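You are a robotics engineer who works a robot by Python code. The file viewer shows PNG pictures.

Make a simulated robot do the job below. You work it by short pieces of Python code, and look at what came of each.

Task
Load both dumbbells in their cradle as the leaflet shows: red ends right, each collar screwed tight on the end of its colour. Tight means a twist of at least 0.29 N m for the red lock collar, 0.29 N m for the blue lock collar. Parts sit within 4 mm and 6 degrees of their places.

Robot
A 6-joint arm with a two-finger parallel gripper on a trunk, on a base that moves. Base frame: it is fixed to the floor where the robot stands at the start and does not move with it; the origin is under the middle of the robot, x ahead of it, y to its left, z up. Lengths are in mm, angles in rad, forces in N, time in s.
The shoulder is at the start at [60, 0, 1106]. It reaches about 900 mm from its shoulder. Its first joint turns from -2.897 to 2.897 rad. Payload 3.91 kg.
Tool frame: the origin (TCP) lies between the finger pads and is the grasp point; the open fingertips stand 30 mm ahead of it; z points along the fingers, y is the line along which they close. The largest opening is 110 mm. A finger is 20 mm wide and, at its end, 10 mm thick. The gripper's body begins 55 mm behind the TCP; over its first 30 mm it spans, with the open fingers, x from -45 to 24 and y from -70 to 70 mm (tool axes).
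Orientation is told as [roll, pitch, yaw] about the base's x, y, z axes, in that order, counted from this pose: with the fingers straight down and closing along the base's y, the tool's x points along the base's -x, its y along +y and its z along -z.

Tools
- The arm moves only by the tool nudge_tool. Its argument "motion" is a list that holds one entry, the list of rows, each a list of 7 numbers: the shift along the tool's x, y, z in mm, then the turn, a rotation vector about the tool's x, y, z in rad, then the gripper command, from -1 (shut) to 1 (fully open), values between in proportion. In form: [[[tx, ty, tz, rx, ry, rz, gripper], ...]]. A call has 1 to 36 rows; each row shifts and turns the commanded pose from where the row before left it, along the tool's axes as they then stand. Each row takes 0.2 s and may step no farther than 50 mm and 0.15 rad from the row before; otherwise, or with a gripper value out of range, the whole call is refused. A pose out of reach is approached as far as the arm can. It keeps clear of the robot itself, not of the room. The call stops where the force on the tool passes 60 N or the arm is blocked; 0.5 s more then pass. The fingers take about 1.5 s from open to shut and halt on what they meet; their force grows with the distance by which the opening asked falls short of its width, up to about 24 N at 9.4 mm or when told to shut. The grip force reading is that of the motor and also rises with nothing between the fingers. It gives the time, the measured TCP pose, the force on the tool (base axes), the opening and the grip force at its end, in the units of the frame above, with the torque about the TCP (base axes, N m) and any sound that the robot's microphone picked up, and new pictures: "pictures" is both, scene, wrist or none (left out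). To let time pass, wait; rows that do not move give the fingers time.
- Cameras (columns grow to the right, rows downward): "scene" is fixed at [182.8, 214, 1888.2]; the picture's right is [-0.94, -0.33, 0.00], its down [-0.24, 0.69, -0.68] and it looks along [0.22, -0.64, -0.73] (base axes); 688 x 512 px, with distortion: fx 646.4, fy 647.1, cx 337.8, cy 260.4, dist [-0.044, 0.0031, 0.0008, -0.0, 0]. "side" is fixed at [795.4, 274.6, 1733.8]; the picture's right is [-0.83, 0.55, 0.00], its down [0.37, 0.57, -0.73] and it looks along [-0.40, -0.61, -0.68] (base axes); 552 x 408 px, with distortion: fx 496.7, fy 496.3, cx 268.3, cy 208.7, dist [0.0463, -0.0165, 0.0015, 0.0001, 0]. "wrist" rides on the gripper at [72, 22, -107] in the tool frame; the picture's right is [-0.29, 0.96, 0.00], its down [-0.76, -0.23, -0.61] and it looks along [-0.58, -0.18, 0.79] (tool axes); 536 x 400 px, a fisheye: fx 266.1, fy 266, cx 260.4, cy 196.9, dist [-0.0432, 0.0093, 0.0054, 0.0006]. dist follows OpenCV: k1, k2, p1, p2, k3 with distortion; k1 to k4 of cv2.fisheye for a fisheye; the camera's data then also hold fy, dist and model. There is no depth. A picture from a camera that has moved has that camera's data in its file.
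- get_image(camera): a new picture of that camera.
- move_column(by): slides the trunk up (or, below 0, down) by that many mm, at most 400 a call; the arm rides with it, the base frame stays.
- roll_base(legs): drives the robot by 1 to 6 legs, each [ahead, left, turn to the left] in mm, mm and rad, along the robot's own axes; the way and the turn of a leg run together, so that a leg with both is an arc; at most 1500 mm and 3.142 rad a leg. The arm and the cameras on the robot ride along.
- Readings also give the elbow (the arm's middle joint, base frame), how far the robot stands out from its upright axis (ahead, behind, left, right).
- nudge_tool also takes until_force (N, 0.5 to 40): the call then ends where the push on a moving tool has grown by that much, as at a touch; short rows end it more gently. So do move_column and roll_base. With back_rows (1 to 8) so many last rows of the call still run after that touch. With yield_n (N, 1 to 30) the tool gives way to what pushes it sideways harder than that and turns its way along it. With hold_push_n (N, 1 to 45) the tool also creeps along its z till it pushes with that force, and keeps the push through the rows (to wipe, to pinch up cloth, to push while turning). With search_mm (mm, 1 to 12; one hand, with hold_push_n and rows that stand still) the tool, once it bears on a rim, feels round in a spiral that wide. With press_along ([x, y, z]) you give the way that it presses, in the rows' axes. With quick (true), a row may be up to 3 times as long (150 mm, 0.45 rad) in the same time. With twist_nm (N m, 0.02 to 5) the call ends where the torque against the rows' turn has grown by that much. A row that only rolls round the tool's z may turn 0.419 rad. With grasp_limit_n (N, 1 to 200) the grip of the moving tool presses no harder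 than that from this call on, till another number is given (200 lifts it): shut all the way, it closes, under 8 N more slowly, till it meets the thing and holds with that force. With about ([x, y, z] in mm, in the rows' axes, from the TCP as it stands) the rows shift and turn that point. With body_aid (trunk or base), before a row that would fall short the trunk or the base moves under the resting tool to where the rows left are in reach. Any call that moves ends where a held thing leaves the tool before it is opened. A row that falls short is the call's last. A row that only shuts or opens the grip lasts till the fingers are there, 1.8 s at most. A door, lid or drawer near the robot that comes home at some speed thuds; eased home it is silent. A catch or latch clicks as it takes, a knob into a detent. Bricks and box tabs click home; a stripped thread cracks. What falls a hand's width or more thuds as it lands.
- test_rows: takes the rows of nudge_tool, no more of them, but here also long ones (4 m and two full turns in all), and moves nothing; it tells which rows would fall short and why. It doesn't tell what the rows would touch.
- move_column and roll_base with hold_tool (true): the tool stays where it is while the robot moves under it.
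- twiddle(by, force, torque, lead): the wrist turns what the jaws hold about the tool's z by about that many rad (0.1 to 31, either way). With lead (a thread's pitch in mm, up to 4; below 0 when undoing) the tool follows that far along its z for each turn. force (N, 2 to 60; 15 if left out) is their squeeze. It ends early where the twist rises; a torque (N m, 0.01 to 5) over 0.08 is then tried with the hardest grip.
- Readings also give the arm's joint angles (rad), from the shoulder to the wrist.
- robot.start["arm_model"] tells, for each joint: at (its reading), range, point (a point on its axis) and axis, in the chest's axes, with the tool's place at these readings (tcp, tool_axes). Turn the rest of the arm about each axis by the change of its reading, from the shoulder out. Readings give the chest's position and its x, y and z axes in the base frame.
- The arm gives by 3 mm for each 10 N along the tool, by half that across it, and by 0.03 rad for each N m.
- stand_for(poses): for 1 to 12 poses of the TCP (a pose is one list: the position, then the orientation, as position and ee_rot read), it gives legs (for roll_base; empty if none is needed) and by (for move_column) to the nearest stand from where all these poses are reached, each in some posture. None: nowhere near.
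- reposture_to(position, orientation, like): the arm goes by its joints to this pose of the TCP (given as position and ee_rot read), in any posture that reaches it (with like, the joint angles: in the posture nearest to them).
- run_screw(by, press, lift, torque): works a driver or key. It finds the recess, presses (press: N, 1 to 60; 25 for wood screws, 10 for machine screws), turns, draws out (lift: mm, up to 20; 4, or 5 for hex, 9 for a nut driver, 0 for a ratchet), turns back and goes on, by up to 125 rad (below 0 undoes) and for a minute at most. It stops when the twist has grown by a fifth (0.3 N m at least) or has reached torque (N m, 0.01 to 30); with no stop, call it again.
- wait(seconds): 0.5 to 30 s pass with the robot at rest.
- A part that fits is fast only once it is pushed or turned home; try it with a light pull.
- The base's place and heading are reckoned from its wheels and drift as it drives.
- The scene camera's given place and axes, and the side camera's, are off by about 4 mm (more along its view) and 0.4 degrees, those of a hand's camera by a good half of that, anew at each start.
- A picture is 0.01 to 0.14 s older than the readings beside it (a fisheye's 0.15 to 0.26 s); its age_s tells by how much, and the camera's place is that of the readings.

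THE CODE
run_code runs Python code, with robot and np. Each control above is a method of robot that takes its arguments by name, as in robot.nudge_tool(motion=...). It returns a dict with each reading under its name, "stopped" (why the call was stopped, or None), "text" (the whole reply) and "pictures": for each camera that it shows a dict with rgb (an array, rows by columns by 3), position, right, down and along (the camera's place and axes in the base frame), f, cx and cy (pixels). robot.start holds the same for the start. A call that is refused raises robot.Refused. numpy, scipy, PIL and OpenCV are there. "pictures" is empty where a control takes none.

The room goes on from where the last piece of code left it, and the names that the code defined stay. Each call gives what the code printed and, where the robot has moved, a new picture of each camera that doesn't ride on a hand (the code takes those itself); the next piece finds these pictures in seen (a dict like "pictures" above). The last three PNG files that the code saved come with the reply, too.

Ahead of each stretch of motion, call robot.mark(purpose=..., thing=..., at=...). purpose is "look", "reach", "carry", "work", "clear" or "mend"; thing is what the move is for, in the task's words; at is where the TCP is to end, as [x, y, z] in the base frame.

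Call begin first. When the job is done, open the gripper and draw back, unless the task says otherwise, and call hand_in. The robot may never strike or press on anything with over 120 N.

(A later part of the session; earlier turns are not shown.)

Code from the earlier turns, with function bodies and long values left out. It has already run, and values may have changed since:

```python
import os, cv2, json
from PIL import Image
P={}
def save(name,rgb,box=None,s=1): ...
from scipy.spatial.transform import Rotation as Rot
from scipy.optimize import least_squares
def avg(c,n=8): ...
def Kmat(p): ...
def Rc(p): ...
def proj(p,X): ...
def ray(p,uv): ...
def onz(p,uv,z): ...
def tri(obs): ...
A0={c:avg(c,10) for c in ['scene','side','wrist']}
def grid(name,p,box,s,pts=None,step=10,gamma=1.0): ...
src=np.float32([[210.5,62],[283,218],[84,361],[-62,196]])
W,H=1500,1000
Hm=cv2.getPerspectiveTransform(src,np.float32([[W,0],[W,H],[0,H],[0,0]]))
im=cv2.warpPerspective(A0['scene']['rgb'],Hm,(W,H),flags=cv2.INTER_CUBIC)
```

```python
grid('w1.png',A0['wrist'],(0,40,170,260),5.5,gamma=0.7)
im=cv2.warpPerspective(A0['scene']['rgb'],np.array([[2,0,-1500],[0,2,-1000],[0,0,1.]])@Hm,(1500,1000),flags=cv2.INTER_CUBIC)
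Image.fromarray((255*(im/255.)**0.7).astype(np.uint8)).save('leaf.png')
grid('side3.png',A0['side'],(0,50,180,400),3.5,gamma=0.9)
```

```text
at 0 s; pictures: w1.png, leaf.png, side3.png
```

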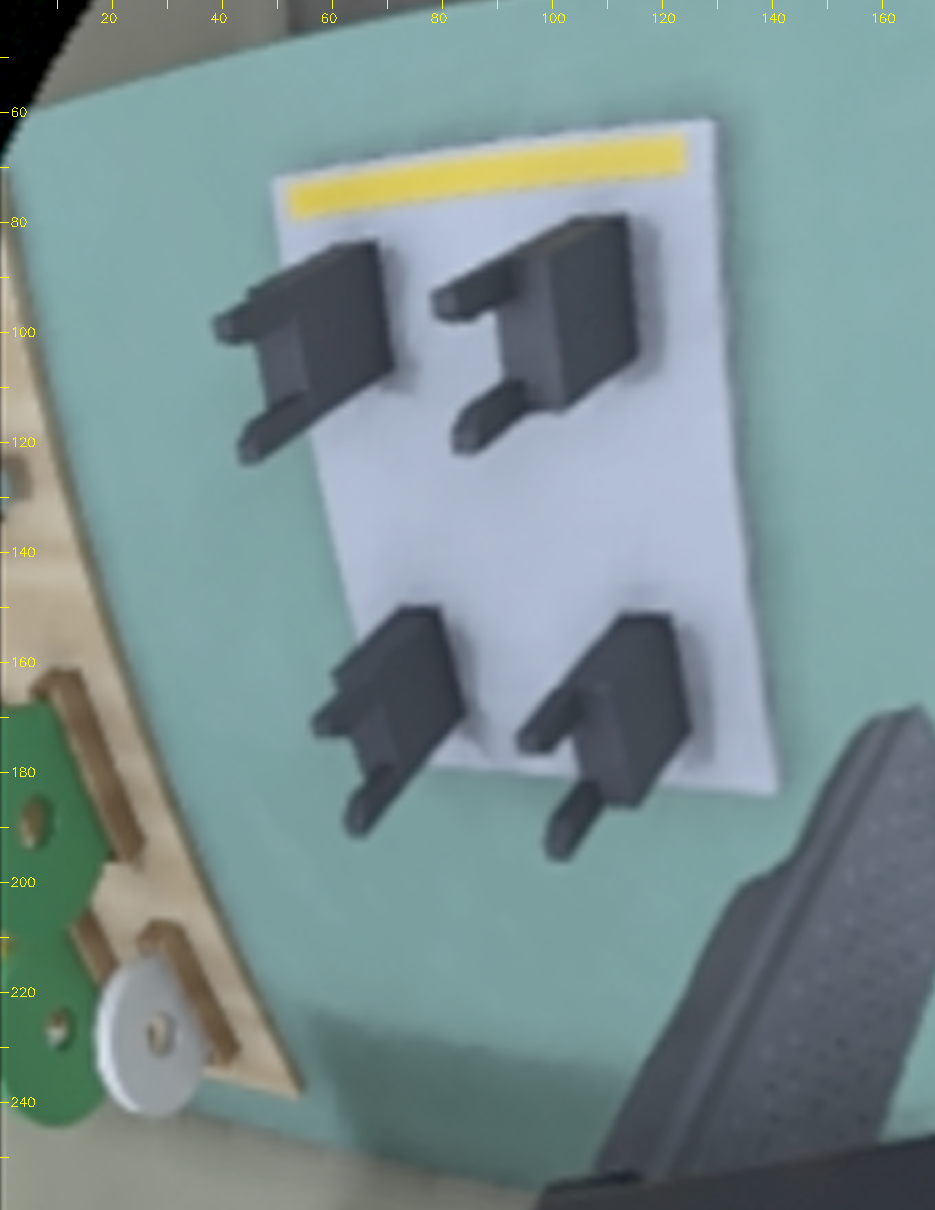

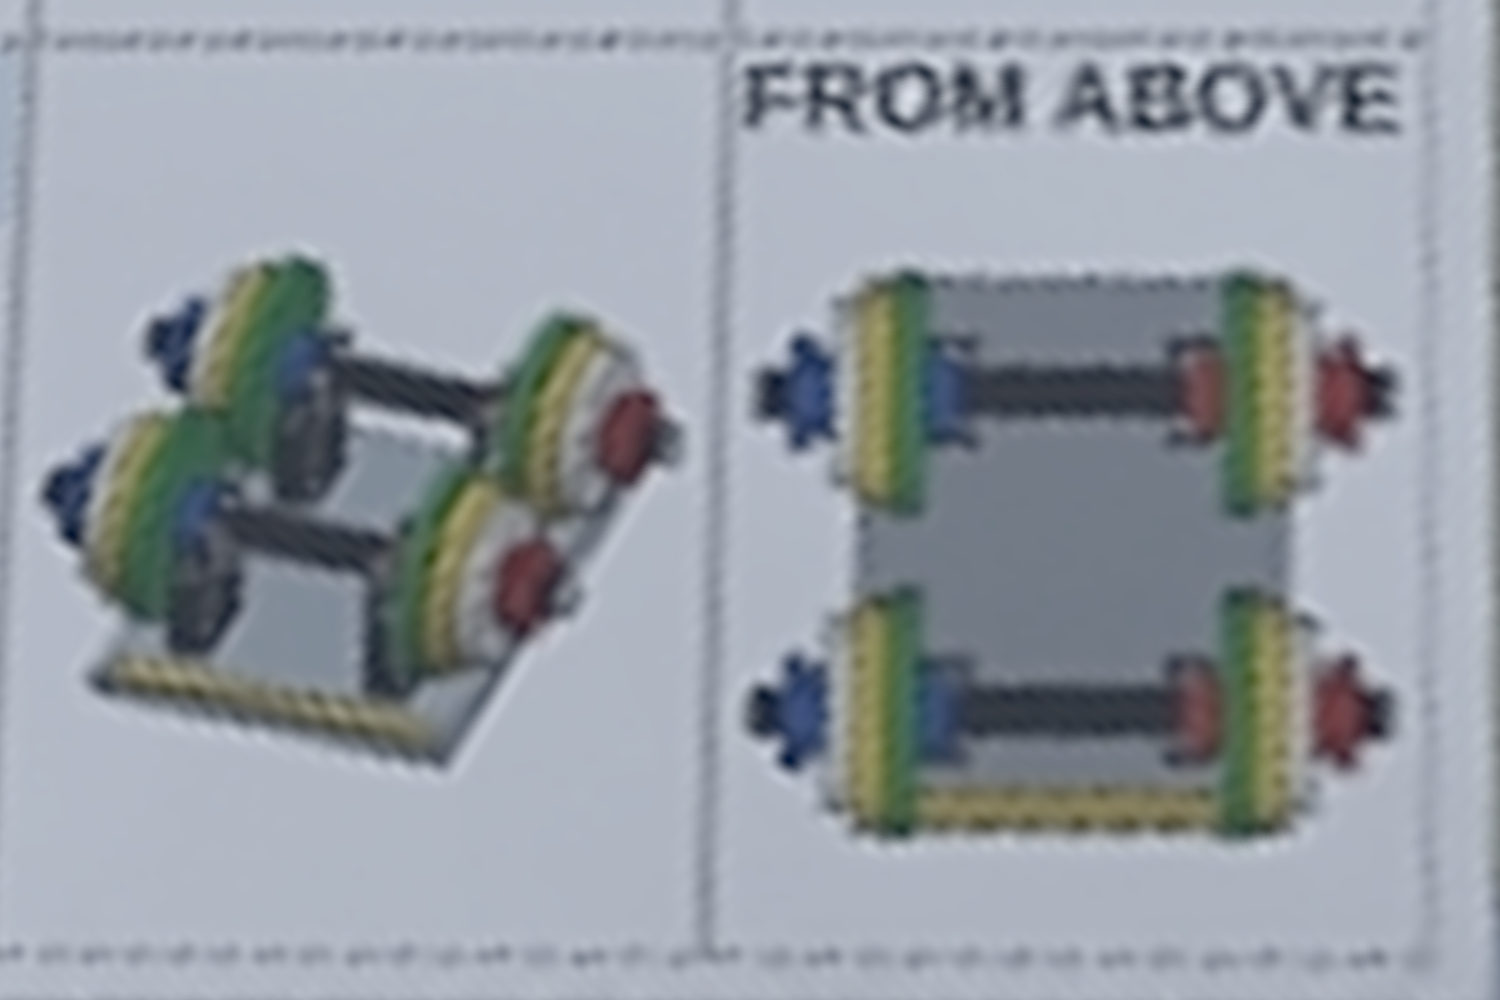

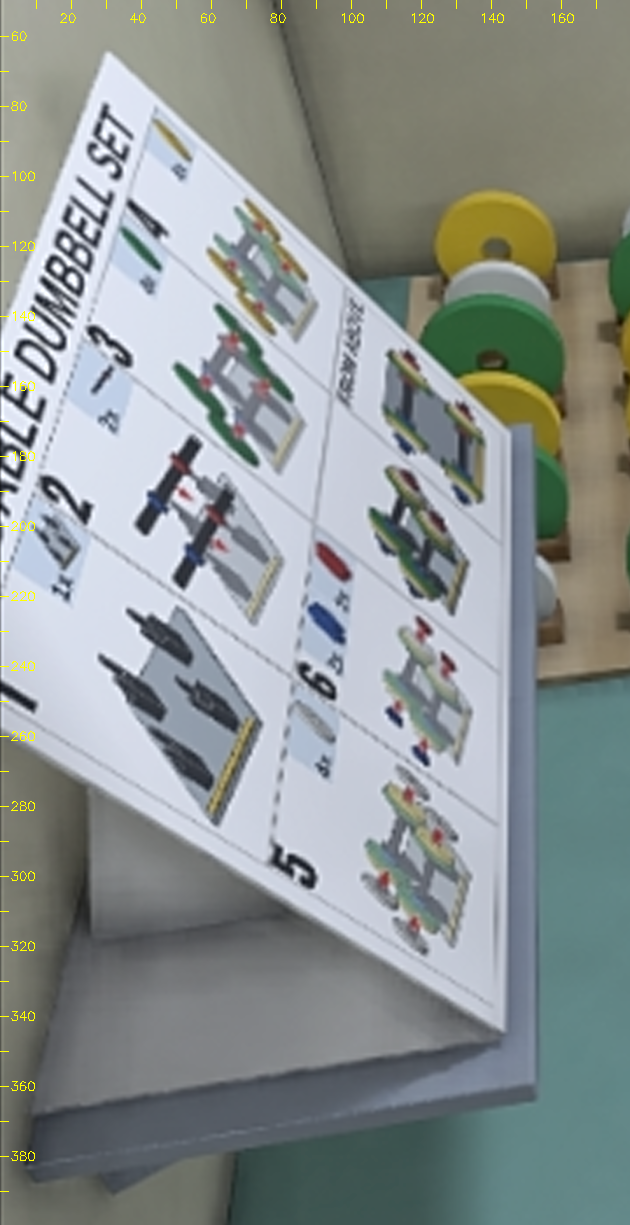

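```python
def cv(box,s): return lambda X,Y:(box[0]-0.5+(X+0.5)/s, box[1]-0.5+(Y+0.5)/s)
sc1=cv((250,125),5.5);sc2=cv((390,210),6);sc3=cv((180,370),7);sd1=cv((110,90),6);sd2=cv((200,255),7);w1=cv((0,40),5.5);sd3=cv((0,50),3.5)
S,D,Wr=A0['scene'],A0['side'],A0['wrist']
pts={
'cr_farR':[('scene',sc3(678,97)),('side',sd2(118,282))],
'cr_farL':[('scene',sc3(108,599)),('side',sd2(188,845)),('wrist',w1(778,794))],
'cr_nearL':[('side',sd2(1071,698)),('wrist',w1(714,119))],
'cr_nearR':[('side',sd2(890,171)),('wrist',w1(272,179))],
'pFR_far':[('scene',sc3(597,108)),('side',sd2(224,213)),('wrist',w1(357,826))],
'pFR_near':[('scene',sc3(720,214)),('side',sd2(367,193)),('wrist',w1(322,722))],
'pFL_far':[('scene',sc3(297,369)),('side',sd2(265,490)),('wrist',w1(558,848))],
'pFL_near':[('scene',sc3(421,481)),('side',sd2(419,466)),('wrist',w1(531,740))],
'pNR_far':[('scene',sc3(1039,482)),('side',sd2(714,146)),('wrist',w1(247,452))],
'pNR_near':[('scene',sc3(1178,600)),('side',sd2(852,127)),('wrist',w1(224,326))],
'pNL_far':[('side',sd2(790,410)),('wrist',w1(465,441))],
'pNL_near':[('side',sd2(941,389)),('wrist',w1(444,301))],
'tray_nearL':[('scene',sc2(410,1198)),('side',sd1(1257,797))],
'tray_nearR':[('scene',sc2(1231,258)),('side',sd1(1022,146))],
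'tray_farL':[('scene',sc1(48,768)),('wrist',w1(298,1092))],
'table_nearR':[('scene',sc2(1298,274)),('side',sd1(1051,141))],
'blue1':[('scene',sc2(578,205)),('side',sd1(719,314))],
'blue2':[('scene',sc2(784,127)),('side',sd1(766,212))],
'red1':[('scene',sc2(895,383)),('side',sd1(978,287))],
'red2':[('scene',sc2(1102,238)),('side',sd1(975,164))],
'bar1_L':[('scene',sc2(108,858)),('side',sd1(935,762))],
'bar2_L':[('scene',sc2(335,1020)),('side',sd1(1138,738))],
'G1':[('scene',sc1(557,929)),('side',sd1(553,720)),('wrist',w1(35,821))],
'Y1':[('scene',sc1(863,680)),('side',sd1(528,467))],
'Y2':[('scene',sc1(1001,559)),('side',sd1(514,358))],
'Y4':[('scene',sc1(963,194)),('side',sd1(190,188))],
'G4':[('scene',sc1(706,378)),('side',sd1(183,381))],
'W3':[('scene',sc1(261,745)),('wrist',w1(160,1033))],
'G3':[('scene',sc1(416,600)),('wrist',w1(58,1028))],
'leaf_top':[('scene',(210.5,62.3)),('side',sd3(108,52))],
'leaf_botR':[('scene',sc1(181,520)),('side',sd1(215,500))],
'leaf_botL':[('scene',(84,361.5)),('side',sd3(505,1032))],
'shelf_R':[('scene',sc1(241,523)),('side',sd1(252,487))],
}
for k,o in pts.items():
    X,e=tri([(A0[c],uv) for c,uv in o]); print(k,X.round(1),[x.tolist() for x in e])
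```

```text
cr_farR [ 510.7 -372.9  825.4] [[-0.1, 1.3], [-0.6, -0.8]]
cr_farL [ 588.  -191.7  826. ] [[0.8, 0.7], [-0.6, -2.1], [1.8, 0.2]]
cr_nearL [349.9 -89.7 824.6] [[-0.5, -1.5], [1.7, -0.4]]
cr_nearR [ 273.6 -268.6  829.7] [[0.2, -1.2], [1.2, 0.1]]
pFR_far [ 499.4 -314.8  913.6] [[0.9, 1.5], [-0.5, -0.8], [0.5, 0.9]]
pFR_near [ 458.9 -298.2  912.5] [[1.3, 1.3], [-0.2, -0.9], [0.9, 1.2]]
pFL_far [ 538.3 -225.5  913.1] [[1.2, 1.3], [-0.5, -1.1], [1.0, 1.0]]
pFL_near [ 498.4 -208.8  912.3] [[1.1, 1.5], [-0.5, -0.9], [0.7, 1.0]]
pNR_far [ 361.9 -255.   914.9] [[0.4, 1.3], [-0.3, -1.3], [0.9, 0.6]]
pNR_near [ 322.1 -238.1  914.1] [[0.4, 1.3], [-0.2, -1.2], [0.8, 0.6]]
pNL_far [ 399.8 -166.2  912.5] [[-0.0, -1.0], [1.1, -0.2]]
pNL_near [ 359.7 -148.2  913.4] [[-0.0, -1.1], [1.3, -0.1]]
tray_nearL [ 171.9 -431.7  824.8] [[-0.1, 1.4], [-0.6, -0.8]]
tray_nearR [ -40.4 -924.6  826.3] [[-0.0, 1.9], [-0.7, -1.0]]
tray_farL [ 664.2 -645.6  826.6] [[1.9, 0.6], [0.7, 1.1]]
table_nearR [ -67.9 -935.6  815. ] [[-0.0, 2.1], [-0.8, -1.2]]
blue1 [ 199.7 -849.4  847.5] [[-0.0, 1.6], [-0.7, -1.0]]
blue2 [ 132.4 -914.9  849.3] [[-0.0, 1.6], [-0.7, -1.0]]
red1 [  75.2 -797.   847.8] [[-0.0, 2.0], [-0.8, -1.2]]
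red2 [  10.8 -896.2  847.4] [[-0.0, 2.0], [-0.8, -1.1]]
bar1_L [ 290.4 -507.1  848.3] [[-0.1, 1.4], [-0.6, -0.8]]
bar2_L [ 207.6 -472.4  846.8] [[-0.1, 1.4], [-0.6, -0.8]]
G1 [ 429.8 -582.2  887.8] [[0.8, 1.0], [0.1, -1.3], [1.0, 0.7]]
Y1 [ 359.2 -744.8  883.3] [[-0.0, 1.0], [-0.5, -0.6]]
Y2 [ 323.8 -829.3  881.2] [[-0.0, 1.6], [-0.7, -1.0]]
Y4 [  395.2 -1054.8   881.2] [[0.0, 1.3], [-0.6, -0.9]]
G4 [ 467.1 -889.9  887.4] [[0.0, 1.2], [-0.6, -0.8]]
W3 [ 569.2 -643.3  876.3] [[1.5, 0.6], [0.5, 1.0]]
G3 [ 533.9 -723.   891.8] [[1.5, 0.7], [0.5, 1.0]]
leaf_top [ 694.9 -621.7 1331.6] [[0.2, 1.3], [-0.8, -1.1]]
leaf_botR [ 558.1 -559.3 1074.6] [[0.0, 1.0], [-0.5, -0.7]]
leaf_botL [ 724.  -175.4 1073. ] [[-0.1, 1.0], [-0.6, -0.8]]
shelf_R [ 541.3 -570.1 1067.2] [[0.0, 1.6], [-0.8, -1.1]]
at 0 s; pictures: none, as the robot has not moved
```

```python
grid('a.png',A0['side'],(340,60,552,408),4,gamma=0.55)
grid('b.png',A0['scene'],(400,230,688,512),4,gamma=0.55)
grid('c.png',A0['wrist'],(0,0,536,400),2.5,gamma=0.6,step=20)
```

```text
at 0 s; pictures: a.png, b.png, c.png
```

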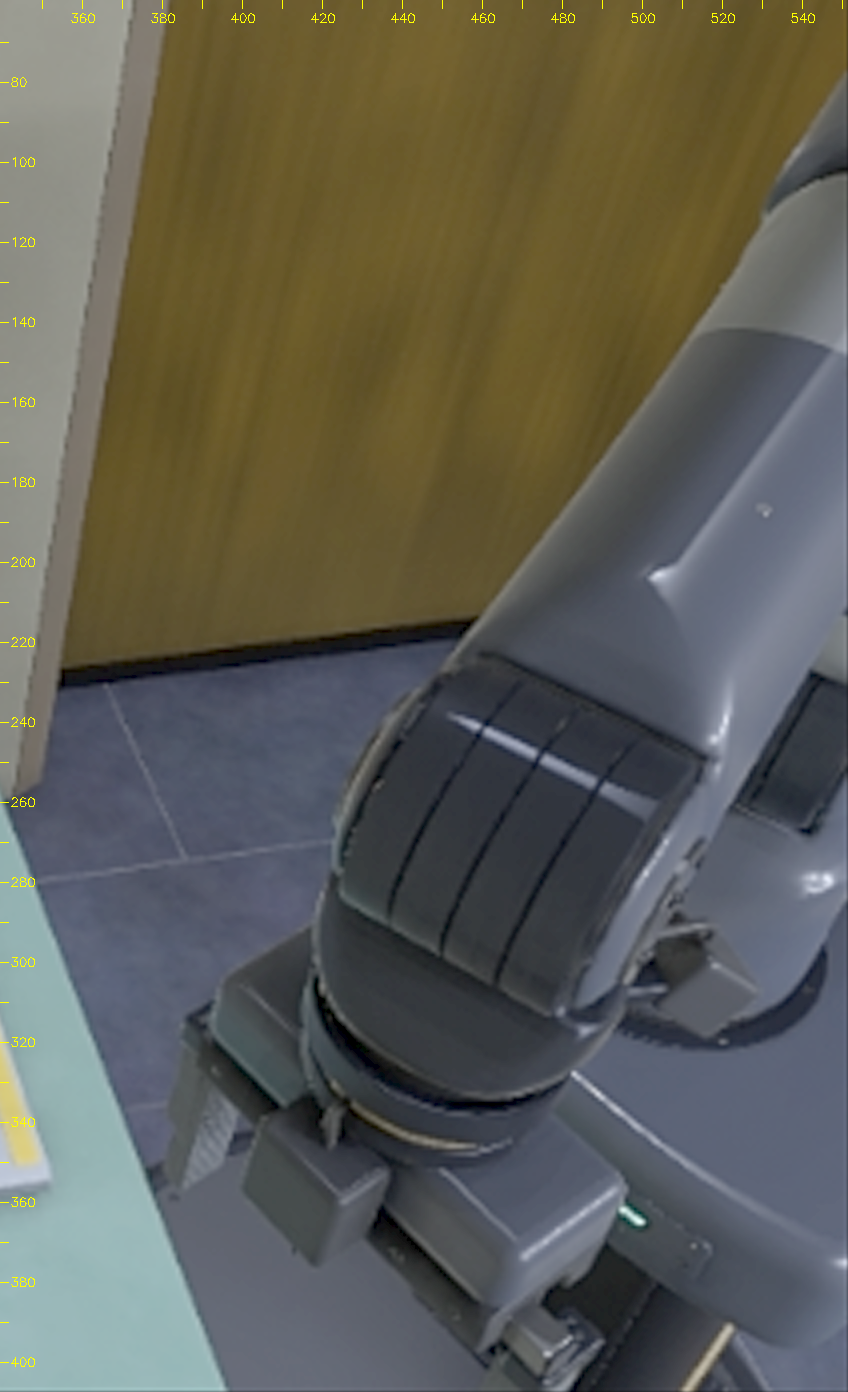

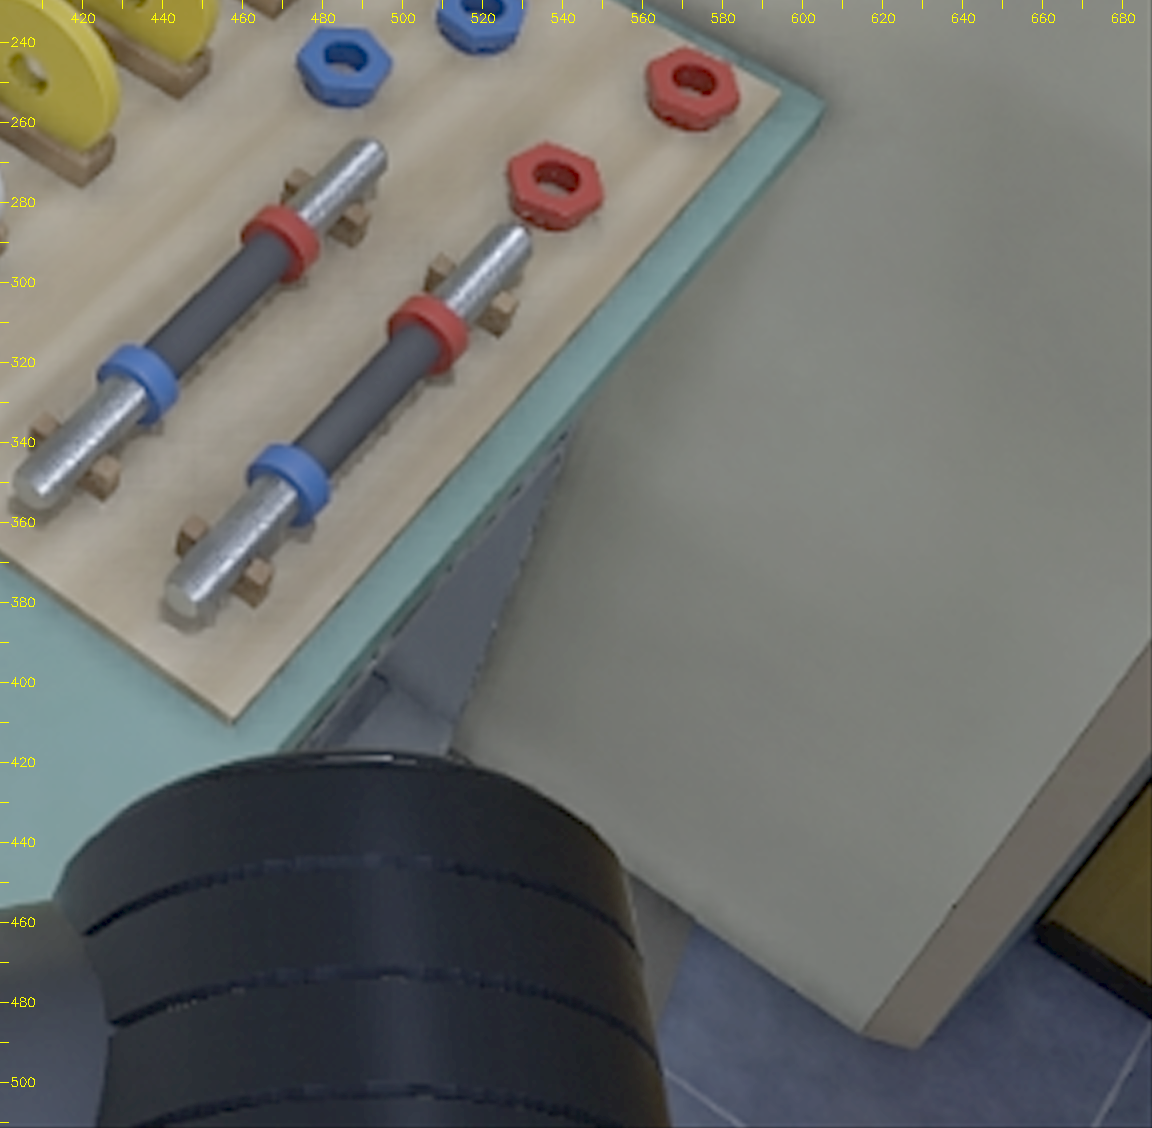

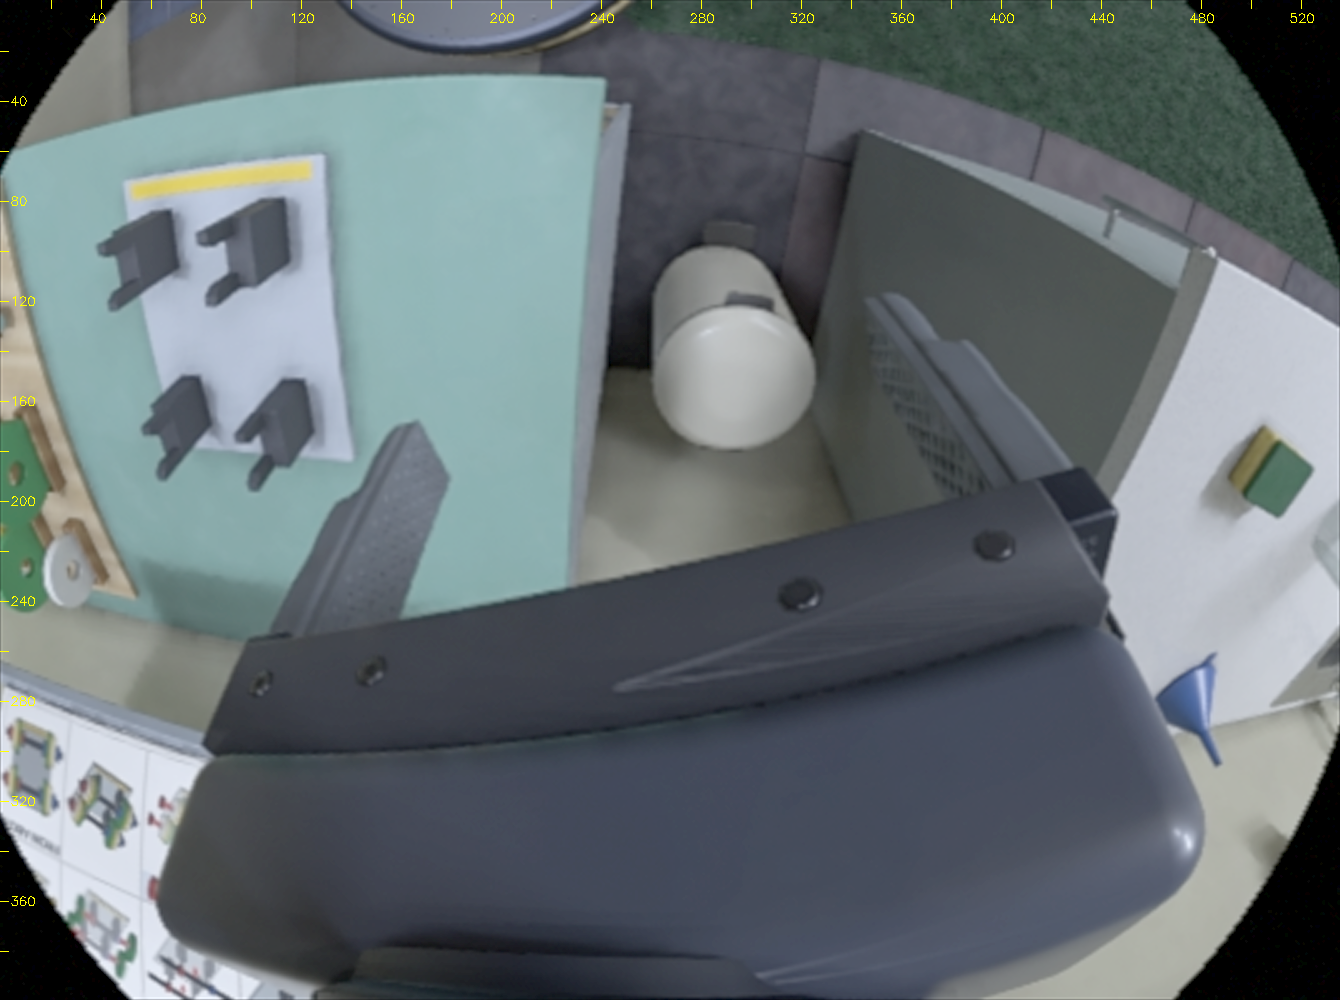

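```python
def adj(p,d):
    q=dict(p); R=Rot.from_rotvec(d[3:6]).as_matrix()
    q['position']=p['position']+d[:3]
    Rm=Rc(p)
    q['right'],q['down'],q['along']=R@Rm[0],R@Rm[1],R@Rm[2]
    return q
keys=list(pts); X0=np.array([tri([(A0[c],uv) for c,uv in pts[k]])[0] for k in keys])
cn=['scene','side','wrist']
def res(x):
    cams={c:adj(A0[c],x[6*i:6*i+6]) for i,c in enumerate(cn)}
    X=x[18:].reshape(-1,3); r=[]
    for k,Xk in zip(keys,X):
        for c,uv in pts[k]: r+=list((proj(cams[c],Xk)[0]-uv)/0.35)
    for i,c in enumerate(cn):
        f=0.55 if c=='wrist' else 1
        r+=list(x[6*i:6*i+3]/(3*f))+list(x[6*i+3:6*i+6]/(0.005*f))
    return np.array(r)
sol=least_squares(res,np.r_[np.zeros(18),X0.ravel()],loss='soft_l1',x_scale='jac')
print(sol.x[:18].reshape(3,6).round(4), np.sqrt(np.mean(sol.fun**2)))
B0={c:adj(A0[c],sol.x[6*i:6*i+6]) for i,c in enumerate(cn)}
XB=dict(zip(keys,sol.x[18:].reshape(-1,3)))
d=XB['tray_nearL']-XB['tray_nearR']; print(np.degrees(np.arctan2(-d[0],d[1])))
d=XB['tray_farL']-XB['tray_nearL']; print(np.degrees(np.arctan2(d[1],d[0])))
d=XB['cr_farL']-XB['cr_nearL']; print(np.degrees(np.arctan2(d[1],d[0])))
TH=np.radians(-23.3)
RT=Rot.from_euler('z',TH).as_matrix()   # table -> base
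toT=lambda X:np.asarray(X)@RT
toB=lambda X:np.asarray(X)@RT.T
for k in keys: print(k,toT(XB[k]).round(1))
def camT(p):
    q=dict(p)
    Rm=Rc(p)
    q['position']=toT(p['position']); q['right'],q['down'],q['along']=toT(Rm[0]),toT(Rm[1]),toT(Rm[2])
    return q
T0={c:camT(B0[c]) for c in cn}
def onpl(p,uv,ax,val):
    d=ray(p,uv)[0]; t=(val-p['position'][ax])/d[ax]; return (p['position']+d*t).round(1)
S,D,Wr=T0['scene'],T0['side'],T0['wrist']
print('wall end',onpl(S,(615,487),2,0),onpl(S,(628,491),2,0),onpl(S,(512,417),2,0))
print('under',onpl(S,(495,398),2,0))
print('table L',onpl(Wr,(241,31),2,818),onpl(Wr,(227,230),2,818),onpl(Wr,(40,245),2,818))
print('corner',onpl(S,(397,144),2,818),tri([(S,(397,144)),(D,sd3(352,280))]))
```

```text
[[-1.3520e+00  3.5010e-01 -6.0830e-01 -1.2000e-03  1.0000e-03 -3.3000e-03]
 [ 3.1302e+00 -1.0185e+00 -1.5990e+00 -4.0000e-03  3.1000e-03  3.0000e-04]
 [-2.8650e-01  1.8770e-01  6.5300e-01  1.5000e-03 -2.2000e-03  1.5000e-03]] 0.4946282382700407
-23.37568250430693
-23.264421903821734
-23.36992406284615
cr_farR [ 617.8 -148.1  819.9]
cr_farL [617.5  52.7 822.3]
cr_nearL [358.2  53.  822.7]
cr_nearR [ 358.7 -146.   823.9]
pFR_far [585.  -96.7 910.3]
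pFR_near [541.2 -97.5 908.6]
pFL_far [585.4   1.7 909.9]
pFL_near [541.9   1.1 908.8]
pNR_far [434.3 -96.8 910.2]
pNR_near [390.7 -97.1 909.2]
pNL_far [434.9   1.4 909.7]
pNL_near [390.6   1.5 909.8]
tray_nearL [ 327.6 -336.2  820.8]
tray_nearR [ 326.8 -878.6  822.1]
tray_farL [ 869.2 -335.9  821.6]
table_nearR [ 305.8 -899.8  811.1]
blue1 [ 519.4 -713.7  842.6]
blue2 [ 483.1 -801.3  844.5]
red1 [ 383.3 -714.1  843.7]
red2 [ 363.  -832.   843.2]
bar1_L [ 467.2 -359.5  843.7]
bar2_L [ 376.7 -359.9  842.6]
G1 [ 627.5 -372.7  882.9]
Y1 [ 625.5 -553.2  877.9]
Y2 [ 626.5 -646.   876.1]
Y4 [ 782.7 -827.8  875.3]
G4 [ 783.5 -645.7  881.6]
W3 [ 780.2 -371.7  871.5]
G3 [ 779.4 -459.8  886.9]
leaf_top [ 888.9 -305.7 1328.1]
leaf_botR [ 736.4 -302.1 1069.7]
leaf_botL [ 737.   119.9 1067.7]
shelf_R [ 725.1 -318.7 1062.6]
wall end [   4.6 -902.3    0. ] [ -31.  -917.1    0. ] [ 368.  -896.4    0. ]
under [ 448.6 -919.2    0. ]
table L [306.4 242.9 818. ] [734.6 243.9 818. ] [ 933.1 -450.7  818. ]
corner [ 919.2 -893.8  818. ] (array([ 927.2368751 , -904.90721719,  808.63355383]), [array([-0. , -0.3]), array([0.1, 0.2])])
at 0 s; pictures: none, as the robot has not moved
```

```python
lib=r'''
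import numpy as np, cv2
from scipy.ndimage import map_coordinates, gaussian_filter
def rz(a): c,s=np.cos(a),np.sin(a); return np.array([[c,-s,0],[s,c,0],[0,0,1.]])
def rx(a): c,s=np.cos(a),np.sin(a); return np.array([[1,0,0],[0,c,-s],[0,s,c]])
def ry(a): c,s=np.cos(a),np.sin(a); return np.array([[c,0,s],[0,1,0],[-s,0,c]])
# primitives: ('box',name,center,R,half), ('cyl',name,center,R,(r,halflen,rhole)) axis=local y
def seg(a,b,n,m=0.12):
    t=np.linspace(m,1-m,n)[:,None]; d=(b-a); return a+t*d, np.tile(d/np.linalg.norm(d),(n,1))
def prim_edges(pr,C):
    kind,name,c,R,h=pr[:5]; opt=pr[5] if len(pr)>5 else {}
    P=[];T=[];L=[]
    if kind=='box':
        h=np.array(h,float); ns=opt.get('n',(4,4,4))
        for ax in range(3):
            o=[i for i in range(3) if i!=ax]
            if ns[ax]==0: continue
            for s1 in (-1,1):
                for s2 in (-1,1):
                    if opt.get('top') and (ax==2 or s2<0): continue
                    if opt.get('nobot') and (ax!=2 and s2<0): continue
                    a=np.zeros(3);a[o[0]]=s1*h[o[0]];a[o[1]]=s2*h[o[1]];b=a.copy();a[ax]=-h[ax];b[ax]=h[ax]
                    p,t=seg(a,b,ns[ax]);P.append(p);T.append(t)
    elif kind=='cyl':
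        r,hl,rh=h; n=opt.get('n',36)
        for s in opt.get('ends',(-1,1)):
            a=np.linspace(0,2*np.pi,n,endpoint=False)
            if not opt.get('norim'):
                P.append(np.c_[r*np.cos(a),np.full(n,s*hl),r*np.sin(a)]);T.append(np.c_[-np.sin(a),np.zeros(n),np.cos(a)])
            if rh>0 and not opt.get('nohole'):
                a=np.linspace(0,2*np.pi,16,endpoint=False)
                P.append(np.c_[rh*np.cos(a),np.full(16,s*hl),rh*np.sin(a)]);T.append(np.c_[-np.sin(a),np.zeros(16),np.cos(a)])
        ns=opt.get('ns',2)
        if ns:
            cl=(C-c)@R; dd=np.hypot(cl[0],cl[2]); a0=np.arctan2(cl[2],cl[0]); da=np.arccos(min(r/dd,1))
            for s in (-1,1):
                a=a0+s*da; q=np.array([r*np.cos(a),0,r*np.sin(a)])
                p,t=seg(q+[0,-hl,0],q+[0,hl,0],ns,opt.get('m',0.25 if ns<4 else 0.1));P.append(p);T.append(t)
    elif kind=='hex':
        af,hl,rh=h; rr=af/np.sqrt(3)
        for s in opt.get('ends',(1,)):
            for k in range(6):
                a=k*np.pi/3; b=a+np.pi/3
                p,t=seg(np.array([rr*np.cos(a),s*hl,rr*np.sin(a)]),np.array([rr*np.cos(b),s*hl,rr*np.sin(b)]),4,0.2);P.append(p);T.append(t)
            if rh>0:
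                a=np.linspace(0,2*np.pi,20,endpoint=False)
                P.append(np.c_[rh*np.cos(a),np.full(20,s*hl),rh*np.sin(a)]);T.append(np.c_[-np.sin(a),np.zeros(20),np.cos(a)])
    if not P or opt.get('occ'): return np.zeros((0,3)),np.zeros((0,3))
    return np.vstack(P)@R.T+c, np.vstack(T)@R.T
def hit(pr,P,C,eps=0.35):
    kind,name,c,R,h=pr[:5]
    o=(P-c)@R; d=(C-c)@R-o; d=np.where(np.abs(d)<1e-9,1e-9,d)
    if kind=='box':
        h=np.array(h)-eps; t1=(-h-o)/d;t2=(h-o)/d
        a=np.minimum(t1,t2).max(1);b=np.maximum(t1,t2).min(1)
        return (b>a)&(b>0)&(a<1)
    r,hl,rh=h
    if kind=='hex': r=r/2
    r-=eps;hl-=eps
    t1=(-hl-o[:,1])/d[:,1];t2=(hl-o[:,1])/d[:,1];a=np.maximum(np.minimum(t1,t2),0);b=np.minimum(np.maximum(t1,t2),1)
    A=d[:,0]**2+d[:,2]**2;B=o[:,0]*d[:,0]+o[:,2]*d[:,2];Cc=o[:,0]**2+o[:,2]**2
    disc=B*B-A*(Cc-r*r);ok=disc>0;sq=np.sqrt(np.maximum(disc,0))
    a=np.maximum(a,(-B-sq)/A);b=np.minimum(b,(-B+sq)/A);H=ok&(b>a)
    if rh>0:
        f=lambda t:A*t*t+2*B*t+Cc
        H&=~((f(a)<(rh+eps)**2)&(f(b)<(rh+eps)**2))
    return H
def all_edges(prims,C):
    E=[prim_edges(p,C) for p in prims]
    return np.vstack([e[0] for e in E]),np.vstack([e[1] for e in E]),np.concatenate([np.full(len(e[0]),i) for i,e in enumerate(E)])
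def visible(prims,P,C):
    v=np.ones(len(P),bool)
    for pr in prims: v&=~hit(pr,P,C)
    return v
def edge_search(img,uv,nrm,rad,thr=4.0):
    s=np.arange(-rad-1,rad+1.01,0.25); tg=np.c_[-nrm[:,1],nrm[:,0]]
    prof=0
    for o in (-1,0,1):
        q=uv[:,None,:]+s[None,:,None]*nrm[:,None,:]+o*tg[:,None,:]
        prof=prof+np.stack([map_coordinates(img[k],[q[...,1],q[...,0]],order=3,mode='nearest',prefilter=False) for k in range(3)],-1)/3
    g=np.linalg.norm(prof[:,4:]-prof[:,:-4],axis=2); ss=s[2:-2]
    ism=np.zeros_like(g,bool); ism[:,1:-1]=(g[:,1:-1]>=g[:,:-2])&(g[:,1:-1]>g[:,2:])
    w=g*ism*np.exp(-0.5*(ss/(rad*0.8))**2)[None]
    i=np.clip(w.argmax(1),1,len(ss)-2); k=np.arange(len(i))
    a,b,c=g[k,i-1],g[k,i],g[k,i+1]; den=a-2*b+c; off=np.where(den<-1e-9,0.5*(a-c)/np.minimum(den,-1e-9),0)
    d=ss[i]+0.25*np.clip(off,-1,1)
    return d,(w.max(1)>0)&(b>thr),b
'''
open('lib.py','w').write(lib); exec(lib)
I3=np.eye(3)
RACK={'G1':(0,0),'W1':(0,1),'Y1':(0,2),'Y2':(0,3),'G2':(0,4),'W2':(0,5),'W3':(1,0),'G3':(1,1),'Y3':(1,2),'G4':(1,3),'W4':(1,4),'Y4':(1,5)}
M=dict(tu0=327.,tu1=869.5,tv0=-878.5,tv1=-336.,tz=821.5,tyaw=0.,tth=8.,
 RG=59.,RY=53.,RW=45.,tG=16.,tY=14.,tW=12.,rh=13.,
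 kwG=53.,kwY=49.,kwW=45.,kdG=15.,kdY=14.,kdW=13.,kh=19.,
 bL=152.,br=12.,fr=21.,f0=54.,f1=70.,hr=13.,
 cu=488.,cv=-47.5,cyaw=0.,cz=822.,chu=130.,chv=100.,crow=75.,pw=25.,p0=44.,p1=68.,pz=877.,g0=15.,g1=54.,gz=903.,
 af=46.,ch=21.,chh=10.,crh=12.)
for k,(c,i) in RACK.items():
    M[k+'u']=[626.5,781.5][c]; M[k+'v']=-380-91*i; M[k+'z']=821.5+M['R'+k[0]]+1; M[k+'a']=0.; M[k+'b']=0.
    M[k+'ku']=M[k+'u']; M[k+'kv']=M[k+'v']
for k,u in (('B1',467.2),('B2',376.7)): M[k+'u']=u;M[k+'v']=-512.;M[k+'z']=843.;M[k+'a']=0.;M[k+'b']=0.
for k,x in (('b1',(519.4,-713.7,0.)),('b2',(483.1,-801.3,0.)),('r1',(383.3,-714.1,0.)),('r2',(363,-832.,0.))): M[k+'u'],M[k+'v'],M[k+'a']=x
RUP=rx(np.pi/2)
def plate_prim(M,k,**o): return [('cyl',k,np.array([M[k+'u'],M[k+'v'],M[k+'z']]),rz(M[k+'a'])@rx(M[k+'b']),(M['R'+k[0]],M['t'+k[0]]/2,M['rh']),dict(n=48,**o))]
def bar_prim(M,k):
    c=np.array([M[k+'u'],M[k+'v'],M[k+'z']]);R=rz(M[k+'a'])@rx(M[k+'b']);y=R[:,1];o=[]
    o.append(('cyl',k+'h',c,R,(M['hr'],M['f0'],0),dict(ends=(),ns=14)))
    for s in (-1,1):
        o.append(('cyl',k+'f',c+s*y*(M['f0']+M['f1'])/2,R,(M['fr'],(M['f1']-M['f0'])/2,0),dict(n=28,ns=3)))
        o.append(('cyl',k+'e',c+s*y*(M['f1']+M['bL']-4)/2,R,(M['br'],(M['bL']-4-M['f1'])/2,0),dict(ends=(),ns=12)))
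        o.append(('cyl',k+'t',c+s*y*(M['bL']-2),R,(M['br']-3,2,0),dict(ends=(s,),ns=0,n=16)))
    return o
def cradle_prim(M):
    R=rz(M['cyaw']);c=np.array([M['cu'],M['cv'],0]);o=[('box','cbase',c+[0,0,M['cz']-4],R,(M['chu'],M['chv'],4),dict(n=(30,24,0),top=1))]
    for su in (-1,1):
        for sv in (-1,1):
            o.append(('box','post',c+R@[su*M['crow'],sv*(M['p0']+M['p1'])/2,(M['cz']+M['pz'])/2],R,(M['pw'],(M['p1']-M['p0'])/2,(M['pz']-M['cz'])/2),dict(n=(6,3,6))))
            for s in (-1,1):
                o.append(('box','prong',c+R@[su*M['crow']+s*(M['pw']+M['g0'])/2,sv*(M['p0']+M['g1'])/2,(M['gz']+M['pz'])/2],R,((M['pw']-M['g0'])/2,(M['g1']-M['p0'])/2,(M['gz']-M['pz'])/2),dict(n=(0,0,4))))
    return o
def tray_prim(M):
    R=rz(M['tyaw'])
    o=[('box','tray',np.array([(M['tu0']+M['tu1'])/2,(M['tv0']+M['tv1'])/2,M['tz']-4]),R,((M['tu1']-M['tu0'])/2,(M['tv1']-M['tv0'])/2,4),dict(n=(40,40,0),top=1))]
    for k in RACK: o.append(('box','rack',np.array([M[k+'ku'],M[k+'kv'],M['tz']+M['kh']/2]),R,(M['kw'+k[0]],M['kd'+k[0]],M['kh']/2),dict(n=(10,3,2))))
    return o
def collar_prim(M,k):
    R=rz(M[k+'a'])@RUP
    return [('hex',k,np.array([M[k+'u'],M[k+'v'],M['tz']+M['ch']-M['chh']/2]),R,(M['af'],M['chh']/2,M['crh']),{}),
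            ('cyl',k+'b',np.array([M[k+'u'],M[k+'v'],M['tz']+(M['ch']-M['chh'])/2]),R,(M['af']/2-1,(M['ch']-M['chh'])/2,M['crh']),dict(occ=1))]
GONE=set()
def world(M):
    o=cradle_prim(M)+tray_prim(M)
    for k in RACK:
        if k not in GONE: o+=plate_prim(M,k)
    for k in ('B1','B2'):
        if k not in GONE: o+=bar_prim(M,k)
    for k in ('b1','b2','r1','r2'):
        if k not in GONE: o+=collar_prim(M,k)
    return o
def overlay(name,p,prims,box,s,gamma=0.8,occ=[]):
    P_,T_,L_=all_edges(prims,p['position']); v=visible(prims+occ,P_,p['position'])
    return grid(name,p,box,s,proj(p,P_[v]),gamma=gamma)
overlay('a.png',S,world(M),(250,125,620,420),4)
overlay('b.png',D,world(M),(110,90,370,390),4.5);
```

```text
at 0 s; pictures: a.png, b.png
```

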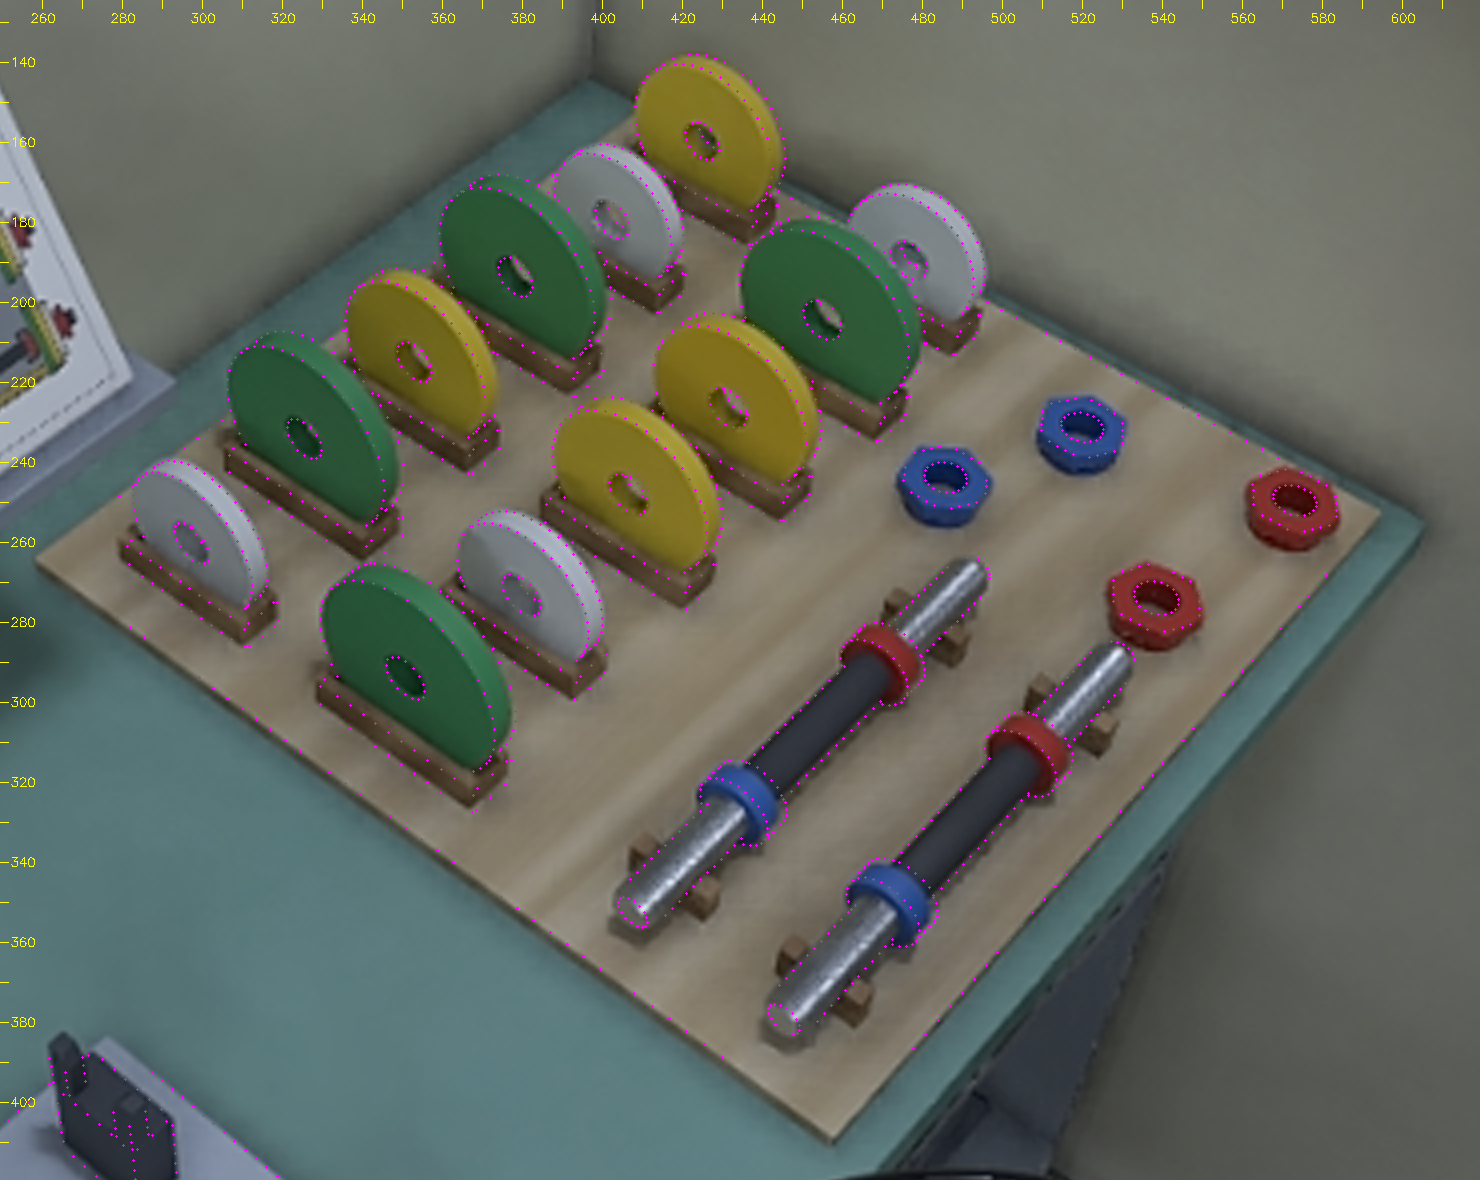

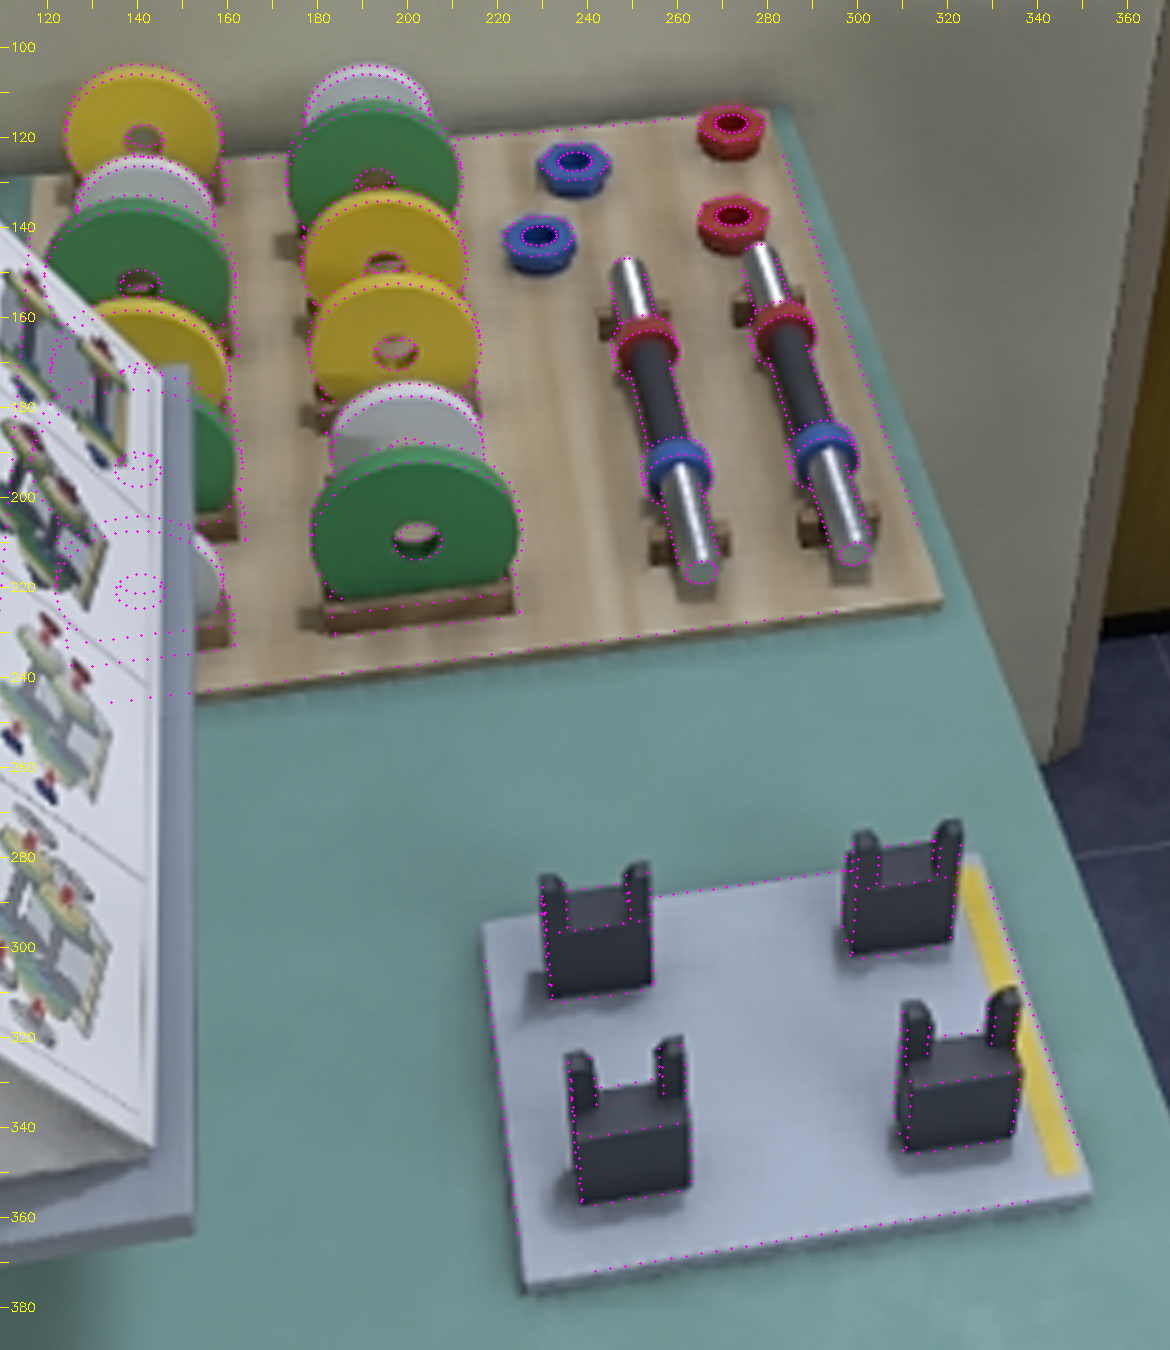

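```python
from scipy.ndimage import spline_filter
import time
R0=np.diag([-1.,1,-1])
def eeR(e): return Rot.from_euler('xyz',e).as_matrix()@R0
CAMP=np.array([72.,22,-107])
def prep(p,sig=0.5):
    f=p.get('f32',p['rgb']).astype(float); f=255*(np.maximum(f,0)/255)**0.8
    return [spline_filter(gaussian_filter(f[...,k],sig),3) for k in range(3)]
for c in 'SDH':
    for i in range(6): M[c+str(i)]=0.
for k in 'uva': M['O0'+k]=0.
M['O0z']=0.
# camera axes in the tool frame
_p=A0['wrist']; _a=-CAMP+np.array([0,0,0.]);
Rt0=eeR(robot.start['ee_rot']); print('cam in tool',(np.array(_p['position'])-robot.start['position'])@Rt0, (Rc(_p)@Rt0).round(4))
CAMR=Rc(_p)@Rt0
_r=np.array([-CAMP[1],CAMP[0],0]);_r/=np.linalg.norm(_r);print(_r)
```

```text
cam in tool [  72.24891907   22.03777255 -106.99439366] [[-0.2925  0.9563 -0.0015]
 [-0.7598 -0.2334 -0.6068]
 [-0.5806 -0.1764  0.7949]]
[-0.29221854  0.95635157  0.        ]
at 0 s; pictures: none, as the robot has not moved
```

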